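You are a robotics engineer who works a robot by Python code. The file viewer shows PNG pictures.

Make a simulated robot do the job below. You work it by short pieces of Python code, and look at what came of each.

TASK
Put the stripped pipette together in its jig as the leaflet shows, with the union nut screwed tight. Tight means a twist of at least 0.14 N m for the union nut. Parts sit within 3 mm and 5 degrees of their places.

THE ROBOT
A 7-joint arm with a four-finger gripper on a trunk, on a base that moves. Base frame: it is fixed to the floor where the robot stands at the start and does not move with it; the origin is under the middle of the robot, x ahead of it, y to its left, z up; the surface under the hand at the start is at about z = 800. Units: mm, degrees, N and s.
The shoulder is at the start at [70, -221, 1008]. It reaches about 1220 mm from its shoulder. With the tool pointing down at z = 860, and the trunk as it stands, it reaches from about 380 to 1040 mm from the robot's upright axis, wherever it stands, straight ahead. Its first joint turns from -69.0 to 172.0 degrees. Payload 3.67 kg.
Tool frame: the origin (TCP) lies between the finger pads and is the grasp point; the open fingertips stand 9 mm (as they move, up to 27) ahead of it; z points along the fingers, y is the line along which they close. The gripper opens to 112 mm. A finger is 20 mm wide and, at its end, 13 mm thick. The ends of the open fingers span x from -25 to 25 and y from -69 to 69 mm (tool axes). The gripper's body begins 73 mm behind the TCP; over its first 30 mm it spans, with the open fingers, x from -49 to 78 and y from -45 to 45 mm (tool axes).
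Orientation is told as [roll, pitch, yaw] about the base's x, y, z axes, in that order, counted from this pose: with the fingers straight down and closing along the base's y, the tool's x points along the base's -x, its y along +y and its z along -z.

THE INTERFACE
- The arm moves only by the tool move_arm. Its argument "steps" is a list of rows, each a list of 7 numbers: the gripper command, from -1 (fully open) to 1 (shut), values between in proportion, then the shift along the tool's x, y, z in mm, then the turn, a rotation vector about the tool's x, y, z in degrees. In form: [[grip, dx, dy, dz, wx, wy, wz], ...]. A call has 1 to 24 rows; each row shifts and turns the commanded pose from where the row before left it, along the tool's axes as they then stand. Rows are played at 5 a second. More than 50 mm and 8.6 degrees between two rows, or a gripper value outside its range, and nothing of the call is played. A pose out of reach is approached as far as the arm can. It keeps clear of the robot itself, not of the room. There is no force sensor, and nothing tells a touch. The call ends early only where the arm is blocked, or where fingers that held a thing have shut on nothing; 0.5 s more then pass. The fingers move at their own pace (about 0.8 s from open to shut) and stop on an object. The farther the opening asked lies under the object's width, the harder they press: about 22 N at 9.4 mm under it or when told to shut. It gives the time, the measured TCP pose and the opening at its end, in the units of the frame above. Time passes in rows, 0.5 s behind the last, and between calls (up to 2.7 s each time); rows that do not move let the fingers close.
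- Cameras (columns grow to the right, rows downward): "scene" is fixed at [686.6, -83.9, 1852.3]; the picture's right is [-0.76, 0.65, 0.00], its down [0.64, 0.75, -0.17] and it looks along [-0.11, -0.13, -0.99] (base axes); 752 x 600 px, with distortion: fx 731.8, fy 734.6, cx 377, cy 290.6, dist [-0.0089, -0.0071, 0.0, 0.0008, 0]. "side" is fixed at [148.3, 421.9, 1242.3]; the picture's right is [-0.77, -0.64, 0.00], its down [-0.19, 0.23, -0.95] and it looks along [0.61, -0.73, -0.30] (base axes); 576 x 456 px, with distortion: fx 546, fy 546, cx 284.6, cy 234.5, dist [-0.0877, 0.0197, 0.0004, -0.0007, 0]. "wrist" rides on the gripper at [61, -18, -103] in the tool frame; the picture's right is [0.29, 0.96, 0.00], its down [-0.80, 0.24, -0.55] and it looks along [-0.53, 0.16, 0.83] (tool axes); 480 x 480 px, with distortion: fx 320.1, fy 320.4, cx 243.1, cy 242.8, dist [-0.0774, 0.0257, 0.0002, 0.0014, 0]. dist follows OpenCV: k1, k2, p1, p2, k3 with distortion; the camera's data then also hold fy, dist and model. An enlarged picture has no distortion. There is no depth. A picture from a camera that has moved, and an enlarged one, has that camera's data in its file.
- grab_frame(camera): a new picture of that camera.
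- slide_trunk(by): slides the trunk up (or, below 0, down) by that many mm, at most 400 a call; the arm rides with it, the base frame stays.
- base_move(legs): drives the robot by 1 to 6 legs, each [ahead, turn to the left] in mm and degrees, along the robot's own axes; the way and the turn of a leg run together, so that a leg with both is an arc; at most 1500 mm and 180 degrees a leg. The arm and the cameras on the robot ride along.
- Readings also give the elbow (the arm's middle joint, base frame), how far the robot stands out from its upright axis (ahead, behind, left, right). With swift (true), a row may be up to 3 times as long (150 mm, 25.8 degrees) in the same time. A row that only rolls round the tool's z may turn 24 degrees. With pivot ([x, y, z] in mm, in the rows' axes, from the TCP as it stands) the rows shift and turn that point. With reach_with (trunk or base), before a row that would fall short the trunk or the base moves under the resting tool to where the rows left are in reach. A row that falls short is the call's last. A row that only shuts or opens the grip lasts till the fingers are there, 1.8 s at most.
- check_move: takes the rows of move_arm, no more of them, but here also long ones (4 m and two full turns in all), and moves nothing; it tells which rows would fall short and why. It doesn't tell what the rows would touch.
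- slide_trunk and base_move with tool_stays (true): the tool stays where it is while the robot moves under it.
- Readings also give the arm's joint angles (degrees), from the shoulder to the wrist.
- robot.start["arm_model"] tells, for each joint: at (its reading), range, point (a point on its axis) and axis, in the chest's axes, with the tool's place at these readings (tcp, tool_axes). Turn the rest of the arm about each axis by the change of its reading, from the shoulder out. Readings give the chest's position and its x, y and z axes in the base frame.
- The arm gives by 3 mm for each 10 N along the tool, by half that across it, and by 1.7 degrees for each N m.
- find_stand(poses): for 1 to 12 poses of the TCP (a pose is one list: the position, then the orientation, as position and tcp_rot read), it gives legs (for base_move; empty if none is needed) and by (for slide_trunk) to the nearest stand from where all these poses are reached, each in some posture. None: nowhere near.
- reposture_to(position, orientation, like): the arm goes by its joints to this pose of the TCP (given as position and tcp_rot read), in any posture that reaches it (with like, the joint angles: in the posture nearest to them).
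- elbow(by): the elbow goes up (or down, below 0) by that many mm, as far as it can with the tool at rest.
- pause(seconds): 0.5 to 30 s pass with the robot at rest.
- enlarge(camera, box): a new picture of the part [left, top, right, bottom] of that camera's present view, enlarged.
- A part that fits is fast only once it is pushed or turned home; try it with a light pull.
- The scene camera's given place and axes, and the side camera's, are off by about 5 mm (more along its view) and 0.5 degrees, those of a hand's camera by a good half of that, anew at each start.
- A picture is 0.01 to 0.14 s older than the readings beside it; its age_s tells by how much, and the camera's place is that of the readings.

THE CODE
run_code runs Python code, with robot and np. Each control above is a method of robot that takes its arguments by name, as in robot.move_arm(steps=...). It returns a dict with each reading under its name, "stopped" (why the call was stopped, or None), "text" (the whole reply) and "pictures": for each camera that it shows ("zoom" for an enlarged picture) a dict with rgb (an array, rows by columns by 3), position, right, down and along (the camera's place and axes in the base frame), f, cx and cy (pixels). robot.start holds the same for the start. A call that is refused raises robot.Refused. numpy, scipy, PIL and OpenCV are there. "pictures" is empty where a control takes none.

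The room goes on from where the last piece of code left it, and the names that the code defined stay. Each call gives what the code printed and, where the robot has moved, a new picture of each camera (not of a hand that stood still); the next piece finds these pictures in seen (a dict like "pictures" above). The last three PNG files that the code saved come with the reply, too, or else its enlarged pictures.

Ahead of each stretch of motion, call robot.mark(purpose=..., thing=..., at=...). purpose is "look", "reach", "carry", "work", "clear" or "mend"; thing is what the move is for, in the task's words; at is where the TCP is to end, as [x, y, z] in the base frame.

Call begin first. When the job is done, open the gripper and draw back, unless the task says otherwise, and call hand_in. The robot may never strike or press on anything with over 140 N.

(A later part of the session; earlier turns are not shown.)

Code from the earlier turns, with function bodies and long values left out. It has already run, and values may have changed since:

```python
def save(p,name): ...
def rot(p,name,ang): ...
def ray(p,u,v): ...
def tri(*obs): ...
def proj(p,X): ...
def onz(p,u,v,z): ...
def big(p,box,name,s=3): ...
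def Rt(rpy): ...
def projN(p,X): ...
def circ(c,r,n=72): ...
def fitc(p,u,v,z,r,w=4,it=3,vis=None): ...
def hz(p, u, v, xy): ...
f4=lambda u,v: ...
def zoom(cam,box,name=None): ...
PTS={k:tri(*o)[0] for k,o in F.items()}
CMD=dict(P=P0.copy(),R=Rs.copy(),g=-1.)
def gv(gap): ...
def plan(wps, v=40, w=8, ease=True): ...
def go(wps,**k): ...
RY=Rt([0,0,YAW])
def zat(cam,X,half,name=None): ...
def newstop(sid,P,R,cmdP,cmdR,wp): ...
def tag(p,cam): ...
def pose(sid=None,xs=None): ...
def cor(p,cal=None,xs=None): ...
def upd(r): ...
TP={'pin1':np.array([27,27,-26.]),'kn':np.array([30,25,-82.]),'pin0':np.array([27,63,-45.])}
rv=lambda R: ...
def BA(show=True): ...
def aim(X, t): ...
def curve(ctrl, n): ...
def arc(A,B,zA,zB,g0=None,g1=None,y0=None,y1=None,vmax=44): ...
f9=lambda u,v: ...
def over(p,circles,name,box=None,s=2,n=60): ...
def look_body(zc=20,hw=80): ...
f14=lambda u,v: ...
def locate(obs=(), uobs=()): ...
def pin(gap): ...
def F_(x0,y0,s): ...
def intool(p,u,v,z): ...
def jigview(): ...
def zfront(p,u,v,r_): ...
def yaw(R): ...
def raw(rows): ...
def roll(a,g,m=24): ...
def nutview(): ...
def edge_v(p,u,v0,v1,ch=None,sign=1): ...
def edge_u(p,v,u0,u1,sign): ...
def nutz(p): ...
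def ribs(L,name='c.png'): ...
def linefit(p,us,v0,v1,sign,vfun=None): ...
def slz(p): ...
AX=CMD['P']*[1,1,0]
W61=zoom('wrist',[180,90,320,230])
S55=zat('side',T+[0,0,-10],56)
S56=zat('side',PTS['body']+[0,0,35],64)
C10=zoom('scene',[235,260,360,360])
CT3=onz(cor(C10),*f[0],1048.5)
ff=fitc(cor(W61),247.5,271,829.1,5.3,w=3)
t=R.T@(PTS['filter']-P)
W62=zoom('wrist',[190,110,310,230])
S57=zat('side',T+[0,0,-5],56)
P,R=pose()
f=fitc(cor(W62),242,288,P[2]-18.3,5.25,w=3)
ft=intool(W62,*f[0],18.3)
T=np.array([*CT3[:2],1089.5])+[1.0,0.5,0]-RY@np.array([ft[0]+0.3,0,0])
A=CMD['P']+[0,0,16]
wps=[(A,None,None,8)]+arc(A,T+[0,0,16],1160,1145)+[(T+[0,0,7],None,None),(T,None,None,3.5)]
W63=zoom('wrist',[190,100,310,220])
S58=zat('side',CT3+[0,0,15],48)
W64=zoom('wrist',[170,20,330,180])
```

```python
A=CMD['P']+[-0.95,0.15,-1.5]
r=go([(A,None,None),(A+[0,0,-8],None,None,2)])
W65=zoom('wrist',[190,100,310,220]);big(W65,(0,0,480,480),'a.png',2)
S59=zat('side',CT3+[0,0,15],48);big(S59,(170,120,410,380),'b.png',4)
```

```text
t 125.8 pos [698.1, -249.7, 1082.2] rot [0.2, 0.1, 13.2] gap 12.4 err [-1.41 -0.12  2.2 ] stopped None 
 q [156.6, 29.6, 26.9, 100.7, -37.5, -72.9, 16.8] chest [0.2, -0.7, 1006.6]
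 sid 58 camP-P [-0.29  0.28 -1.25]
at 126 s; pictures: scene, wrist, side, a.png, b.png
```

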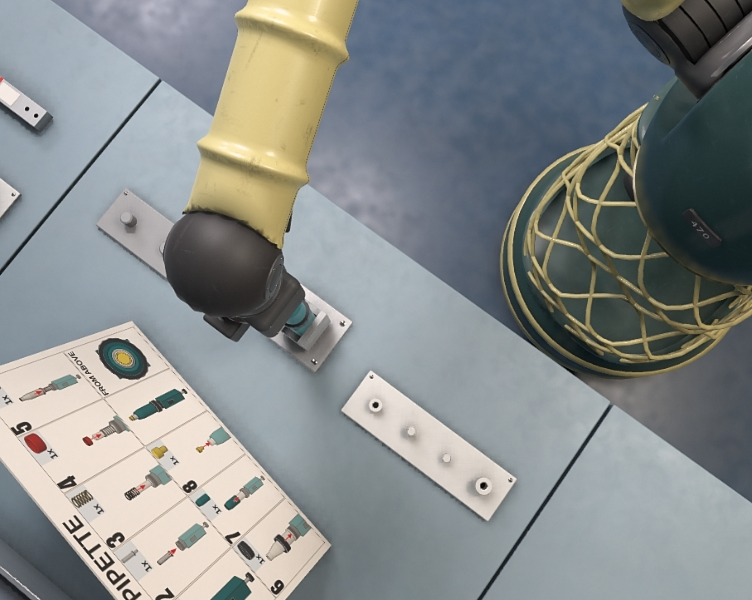

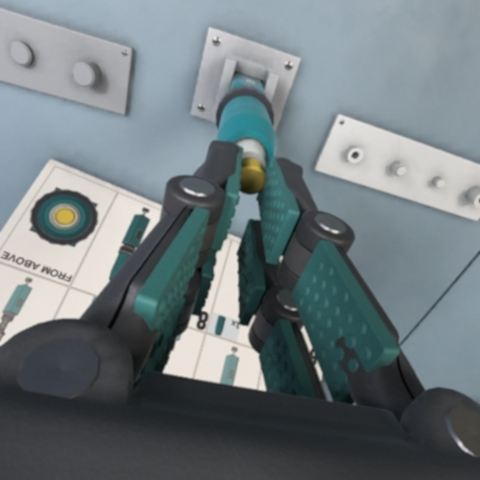

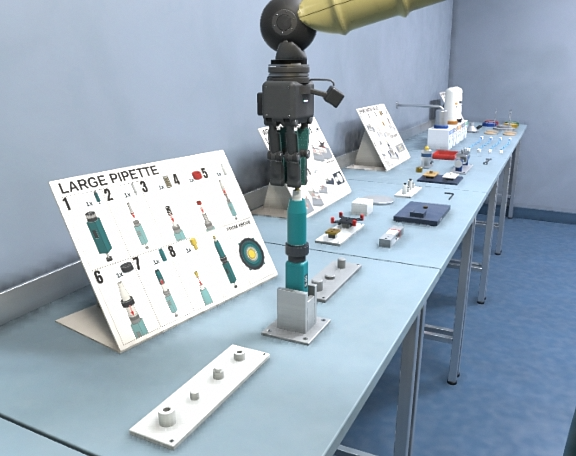

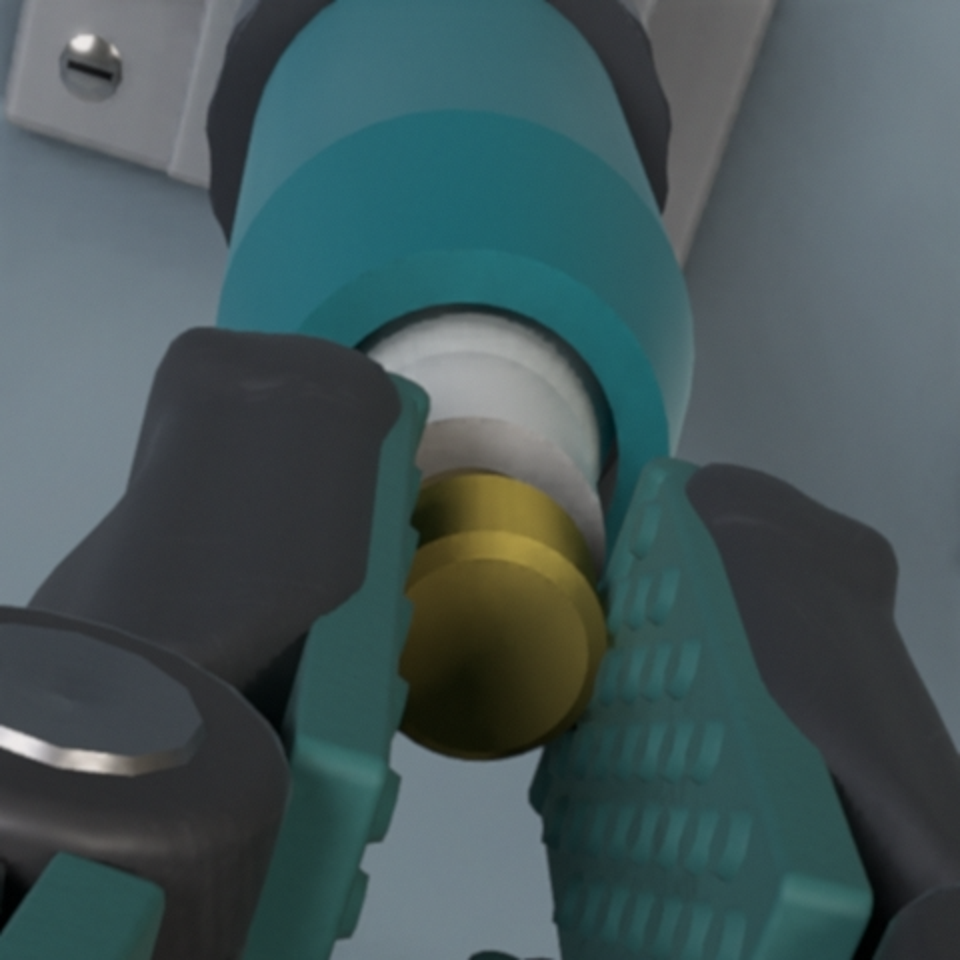

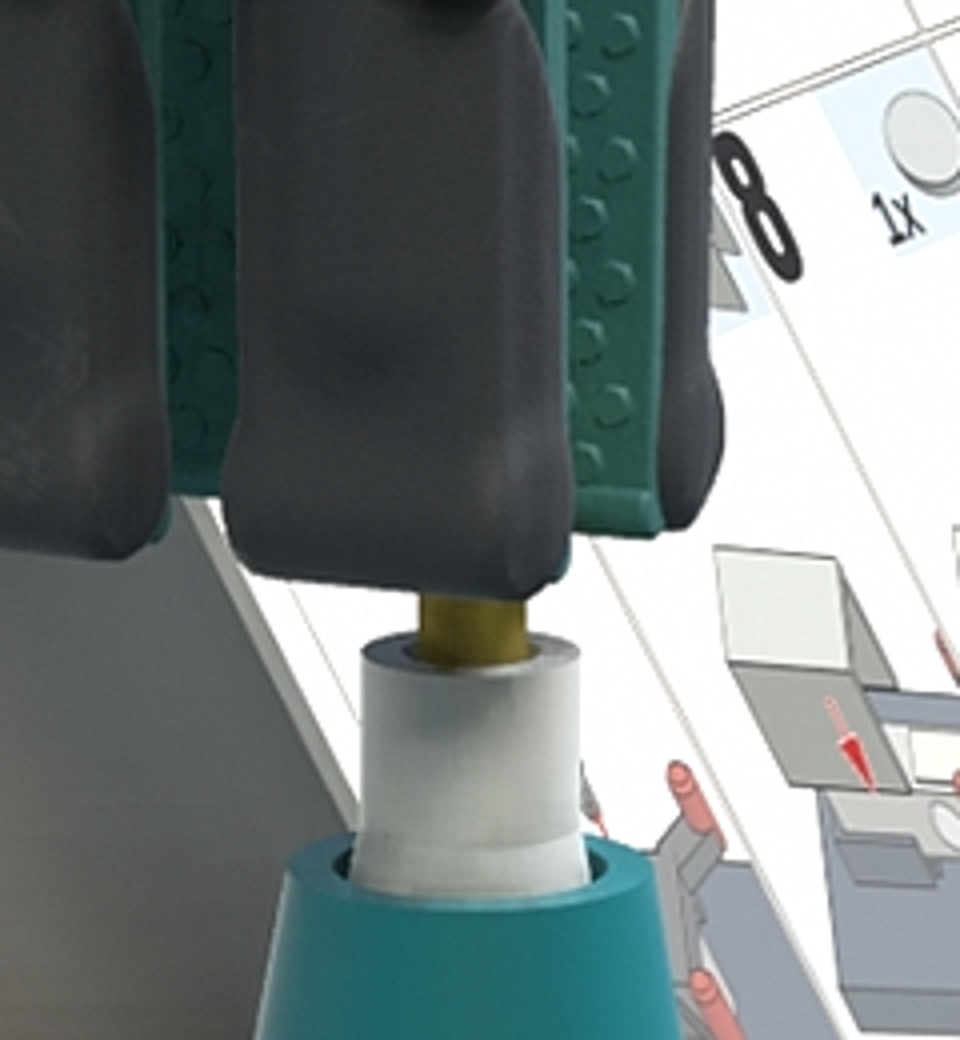

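```python
T=CMD['P']+[0.2,0.1,-9.5]
robot.mark(purpose='work',thing='yellow filter',at=T.tolist())
r=go([(T,None,None,2)])
W66=zoom('wrist',[190,100,310,220]);big(W66,(0,0,480,480),'a.png',2)
S60=zat('side',CT3+[0,0,15],48);big(S60,(170,120,410,380),'b.png',4);print(CMD['P'])
```

```text
t 126.9 pos [696.0, -250.2, 1076.7] rot [0.2, 0.0, 13.2] gap 12.4 err [-3.71 -0.72  6.2 ] stopped None 
 q [156.5, 29.7, 26.6, 101.2, -37.6, -72.2, 16.9] chest [-0.3, -0.6, 1006.8]
 sid 59 camP-P [ 0.5  -0.2  -0.57]
[ 699.71 -249.48 1070.5 ]
at 127 s; pictures: scene, wrist, side, a.png, b.png
```

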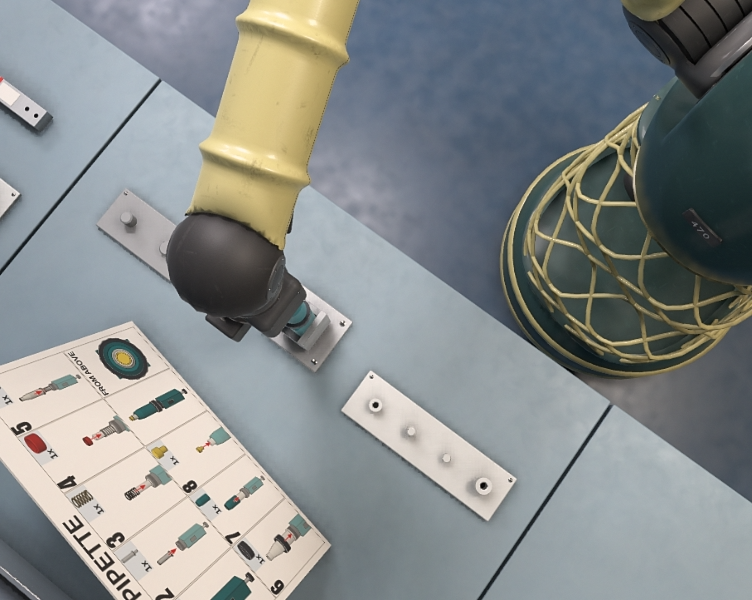

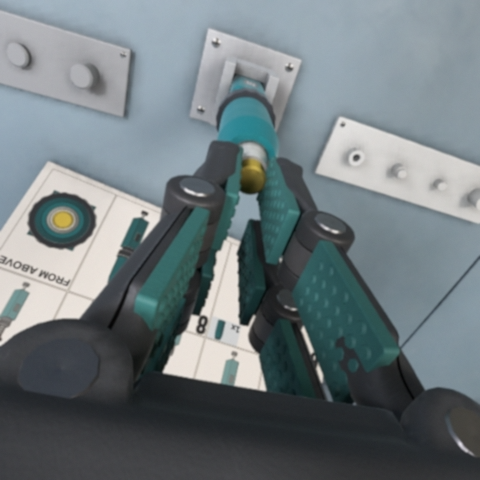

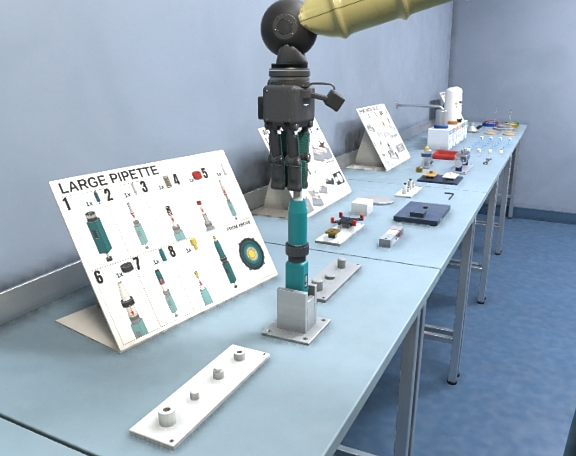

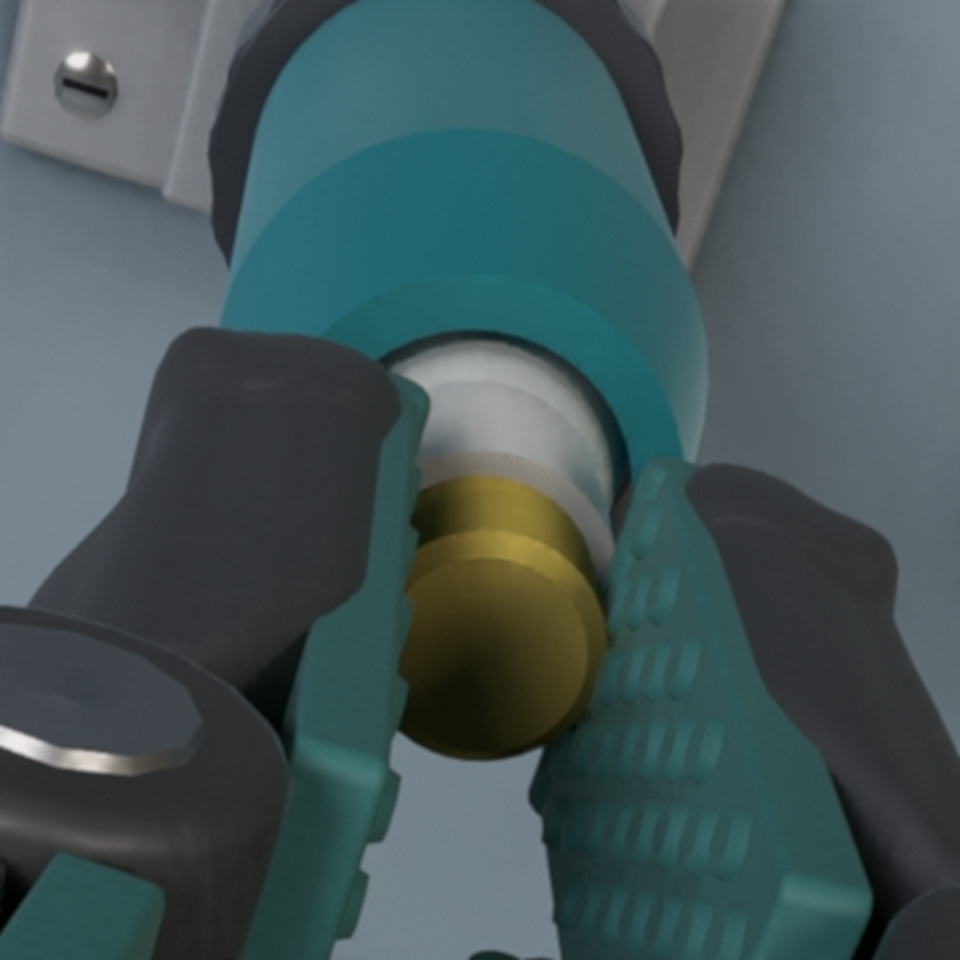

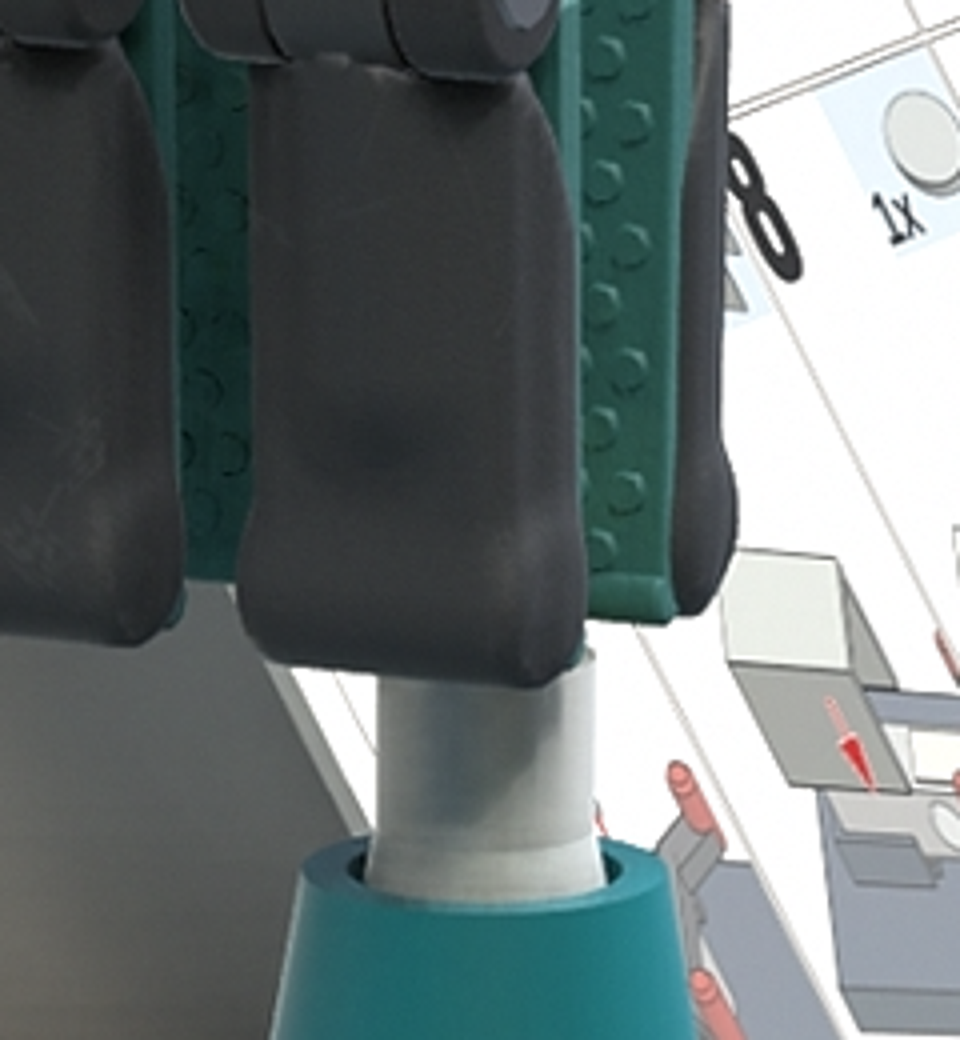

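```python
r=go([(CMD['P']+[0,0,6],None,None,2)])
W67=zoom('wrist',[190,100,310,220]);big(W67,(0,0,480,480),'a.png',2)
S61=zat('side',CT3+[0,0,15],48);big(S61,(170,120,410,380),'b.png',4)
S62=zat('side',PTS['body']+[0,0,35],48);big(S62,(130,100,450,454),'c.png',3);print(slz(S62),nutz(S62))
```

```text
t 127.8 pos [698.1, -249.8, 1078.7] rot [0.3, 0.1, 13.2] gap 12.4 err [-1.61 -0.32  2.2 ] stopped None 
 q [156.6, 29.5, 26.7, 100.9, -37.4, -72.5, 16.8] chest [0.1, -0.9, 1006.6]
 sid 60 camP-P [-1.03  0.43  0.  ]
961.08 {'uc': np.float64(287.4), 'vl': np.float64(377.2), 'vr': np.float64(377.5), 'vn': np.float64(434.4), 'h': np.float64(16.88)}
at 128 s; pictures: scene, wrist, side, a.png, b.png, c.png
```

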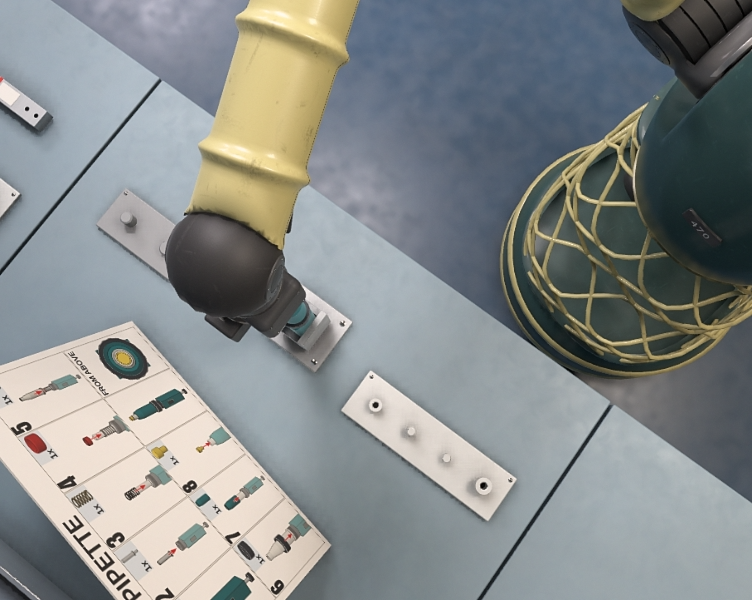

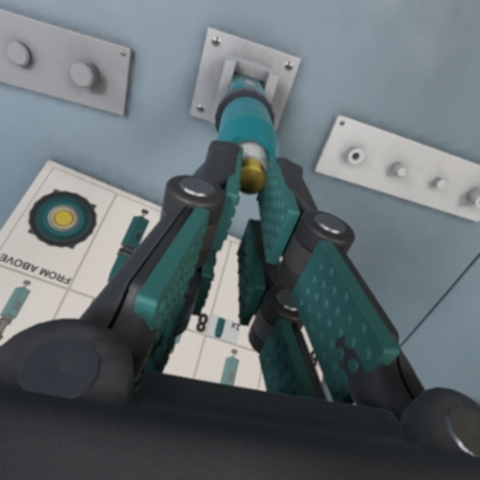

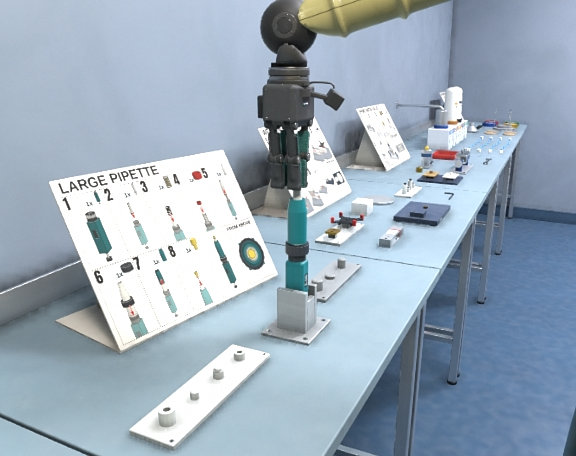

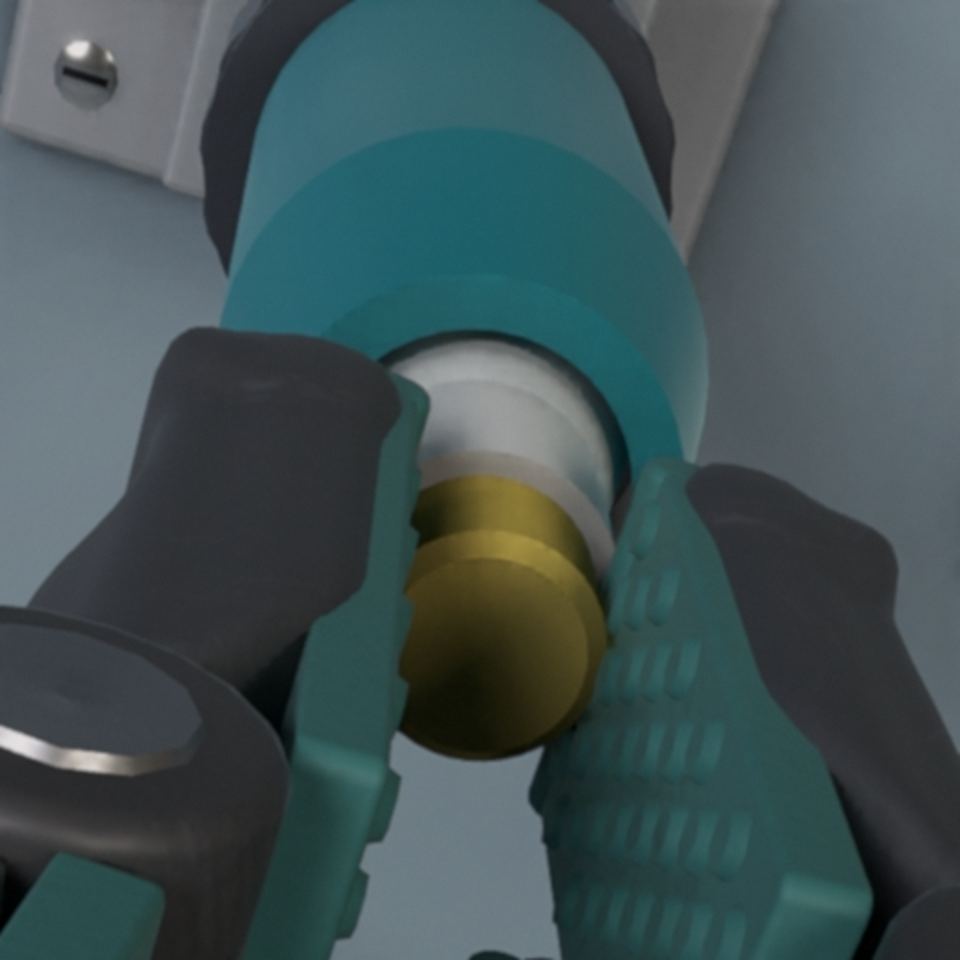

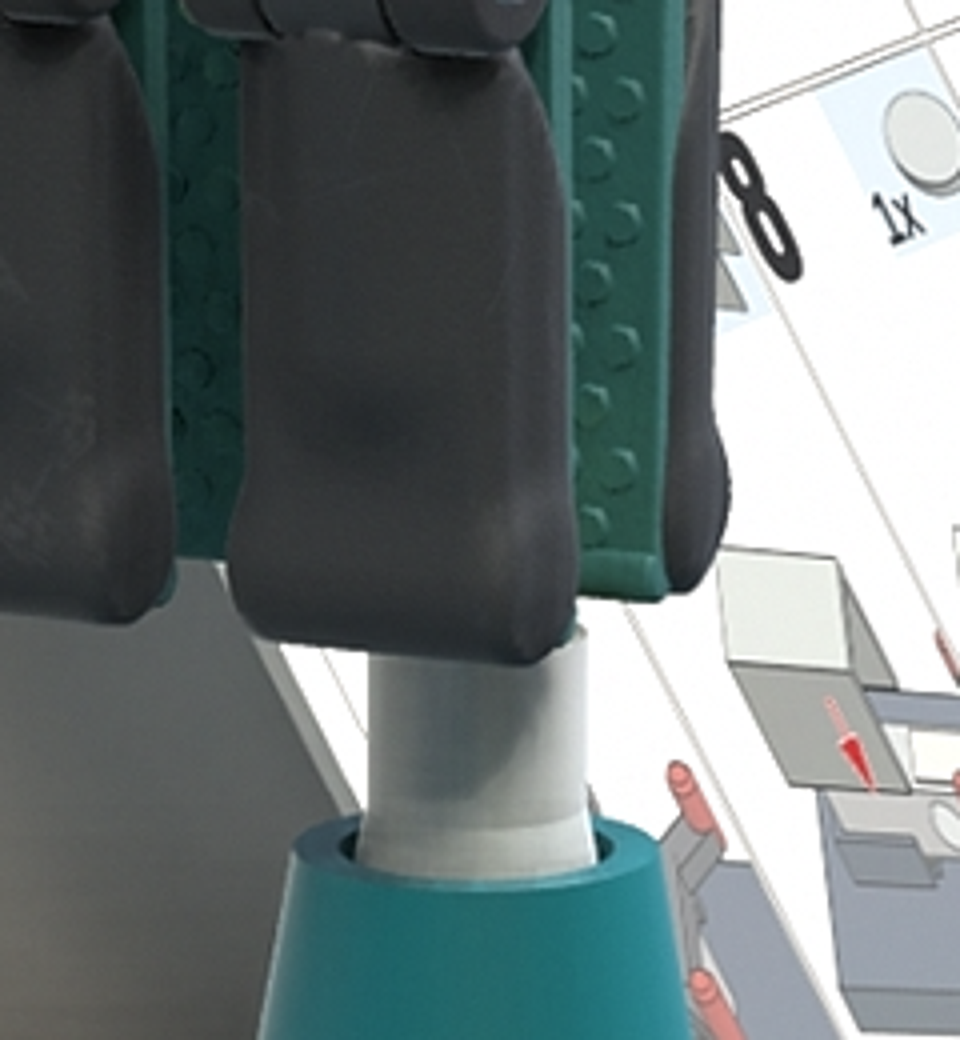

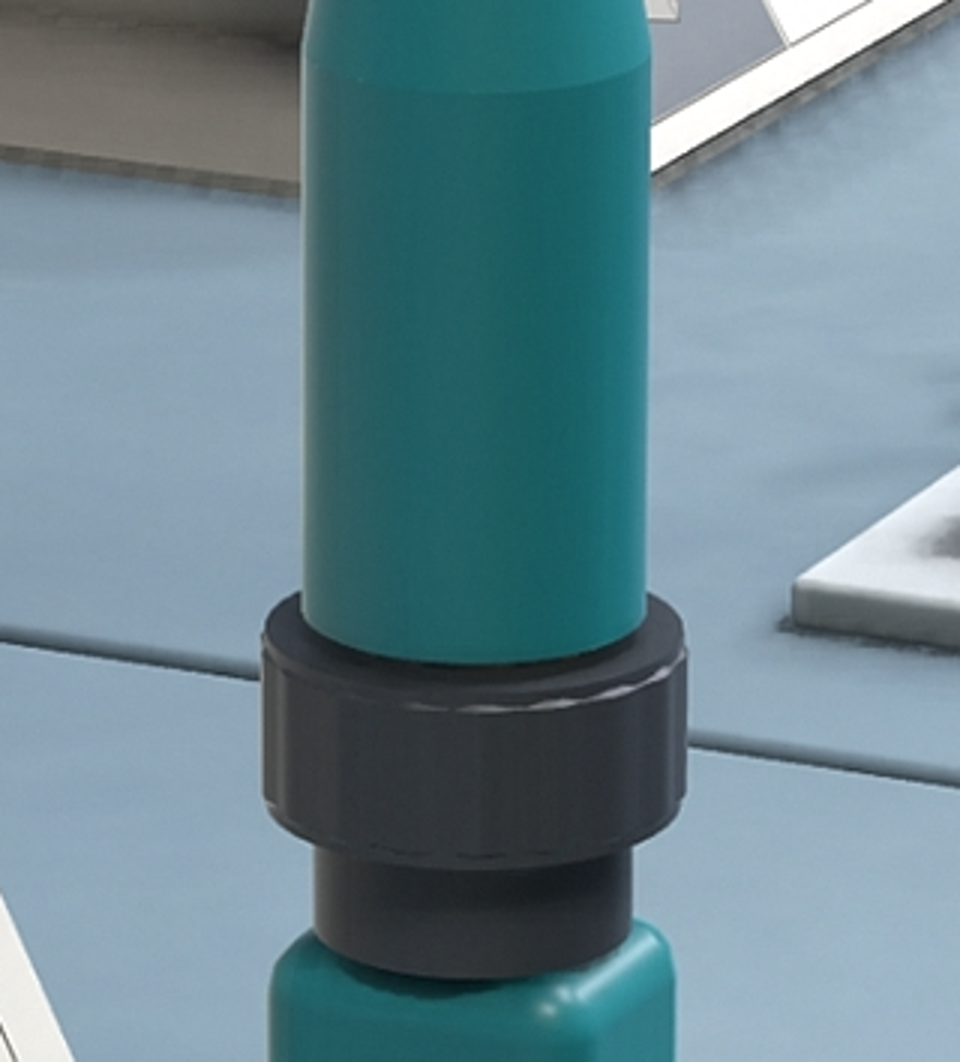

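```python
r=go([(CMD['P']+[0.3,0.1,-3],None,None,1.5)])
A=CMD['P']+[0,0,35];T=np.array([640,-130,1165.])
robot.mark(purpose='clear',thing='pipette',at=T.tolist())
r=go([(None,None,gv(30)),(A,None,gv(45),18)]+arc(A,T,1150,1165,gv(45),-1.))
S63=zat('side',PTS['body']+[0,0,45],64);big(S63,(150,0,430,454),'a.png',3)
C11=zoom('scene',[235,260,360,360],'b.png')
S64=zat('side',PTS['body']+[0,0,35],48);print(slz(S64),nutz(S64))
```

```text
t 128.6 pos [698.2, -248.5, 1076.1] rot [0.2, 0.0, 13.2] gap 12.4 err [-1.81  0.88  2.6 ] stopped None 
 q [156.5, 29.5, 26.6, 101.0, -37.5, -72.2, 16.8] chest [0.0, -0.8, 1006.7]
 sid 61 camP-P [-0.1  -1.15  0.45]
t 131.0 pos [639.3, -130.2, 1165.1] rot [-0.2, -0.1, 13.0] gap 112.0 err [-0.7 -0.2  0.1] stopped None 
 q [162.3, 22.3, 34.1, 101.6, -29.1, -77.0, 23.8] chest [-0.1, -0.3, 1007.1]
 sid 62 camP-P [-1.31  0.52  0.78]
959.95 {'uc': np.float64(287.3), 'vl': np.float64(380.8), 'vr': np.float64(381.1), 'vn': np.float64(429.5), 'h': np.float64(14.36)}
at 131 s; pictures: scene, wrist, side, a.png, b.png
```

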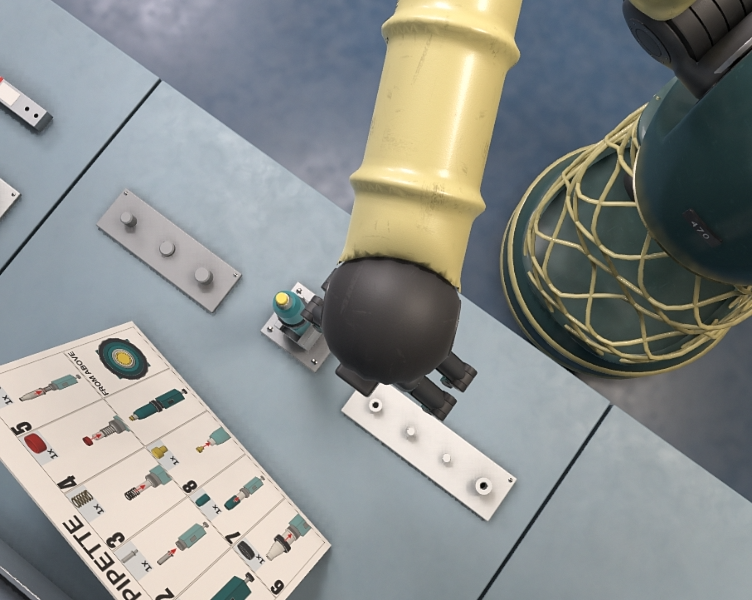

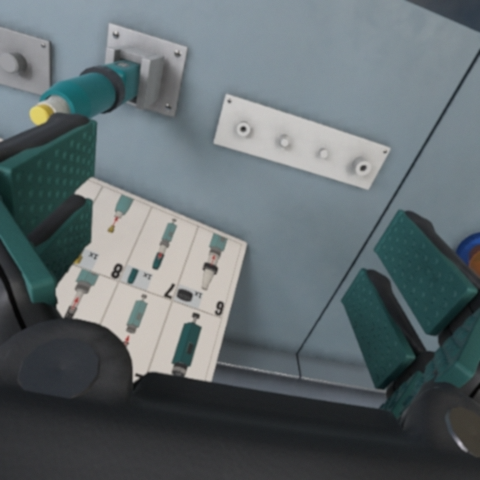

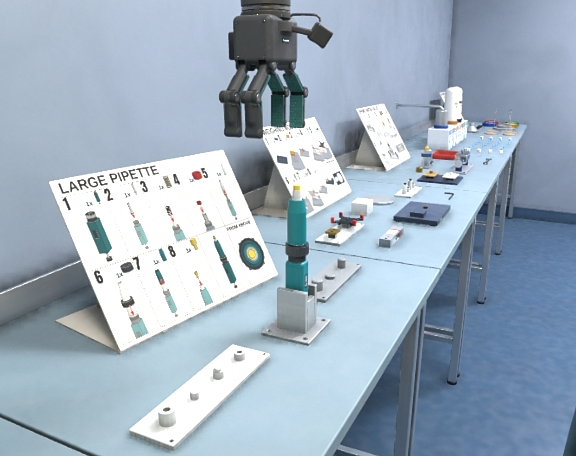

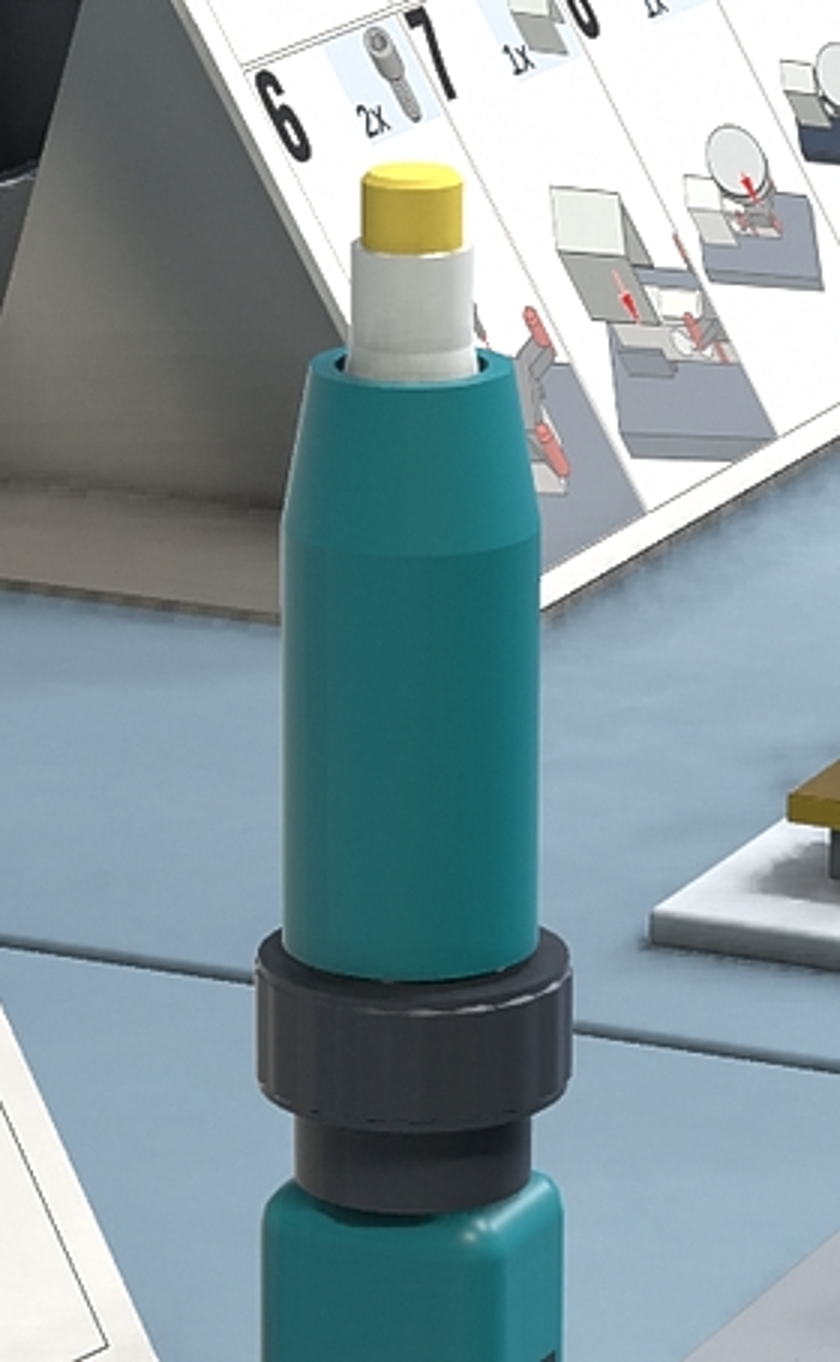

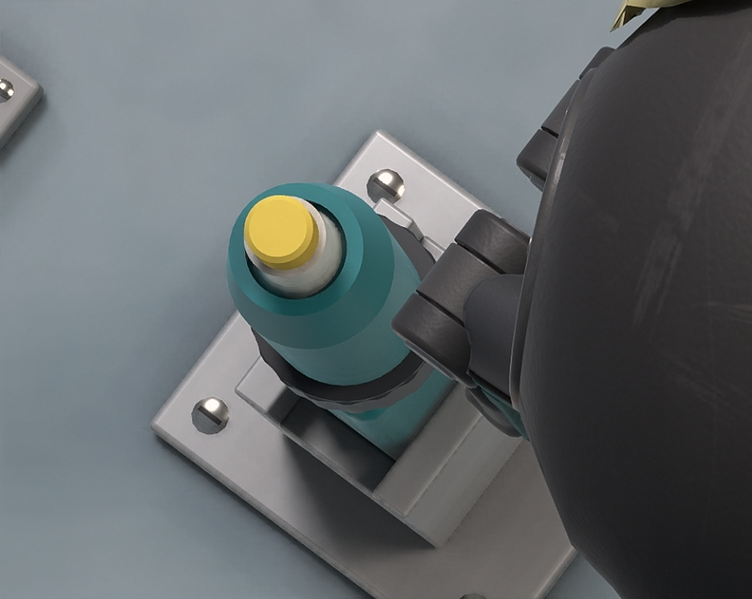

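Request:
hand_in()

```text
Handed in.
```

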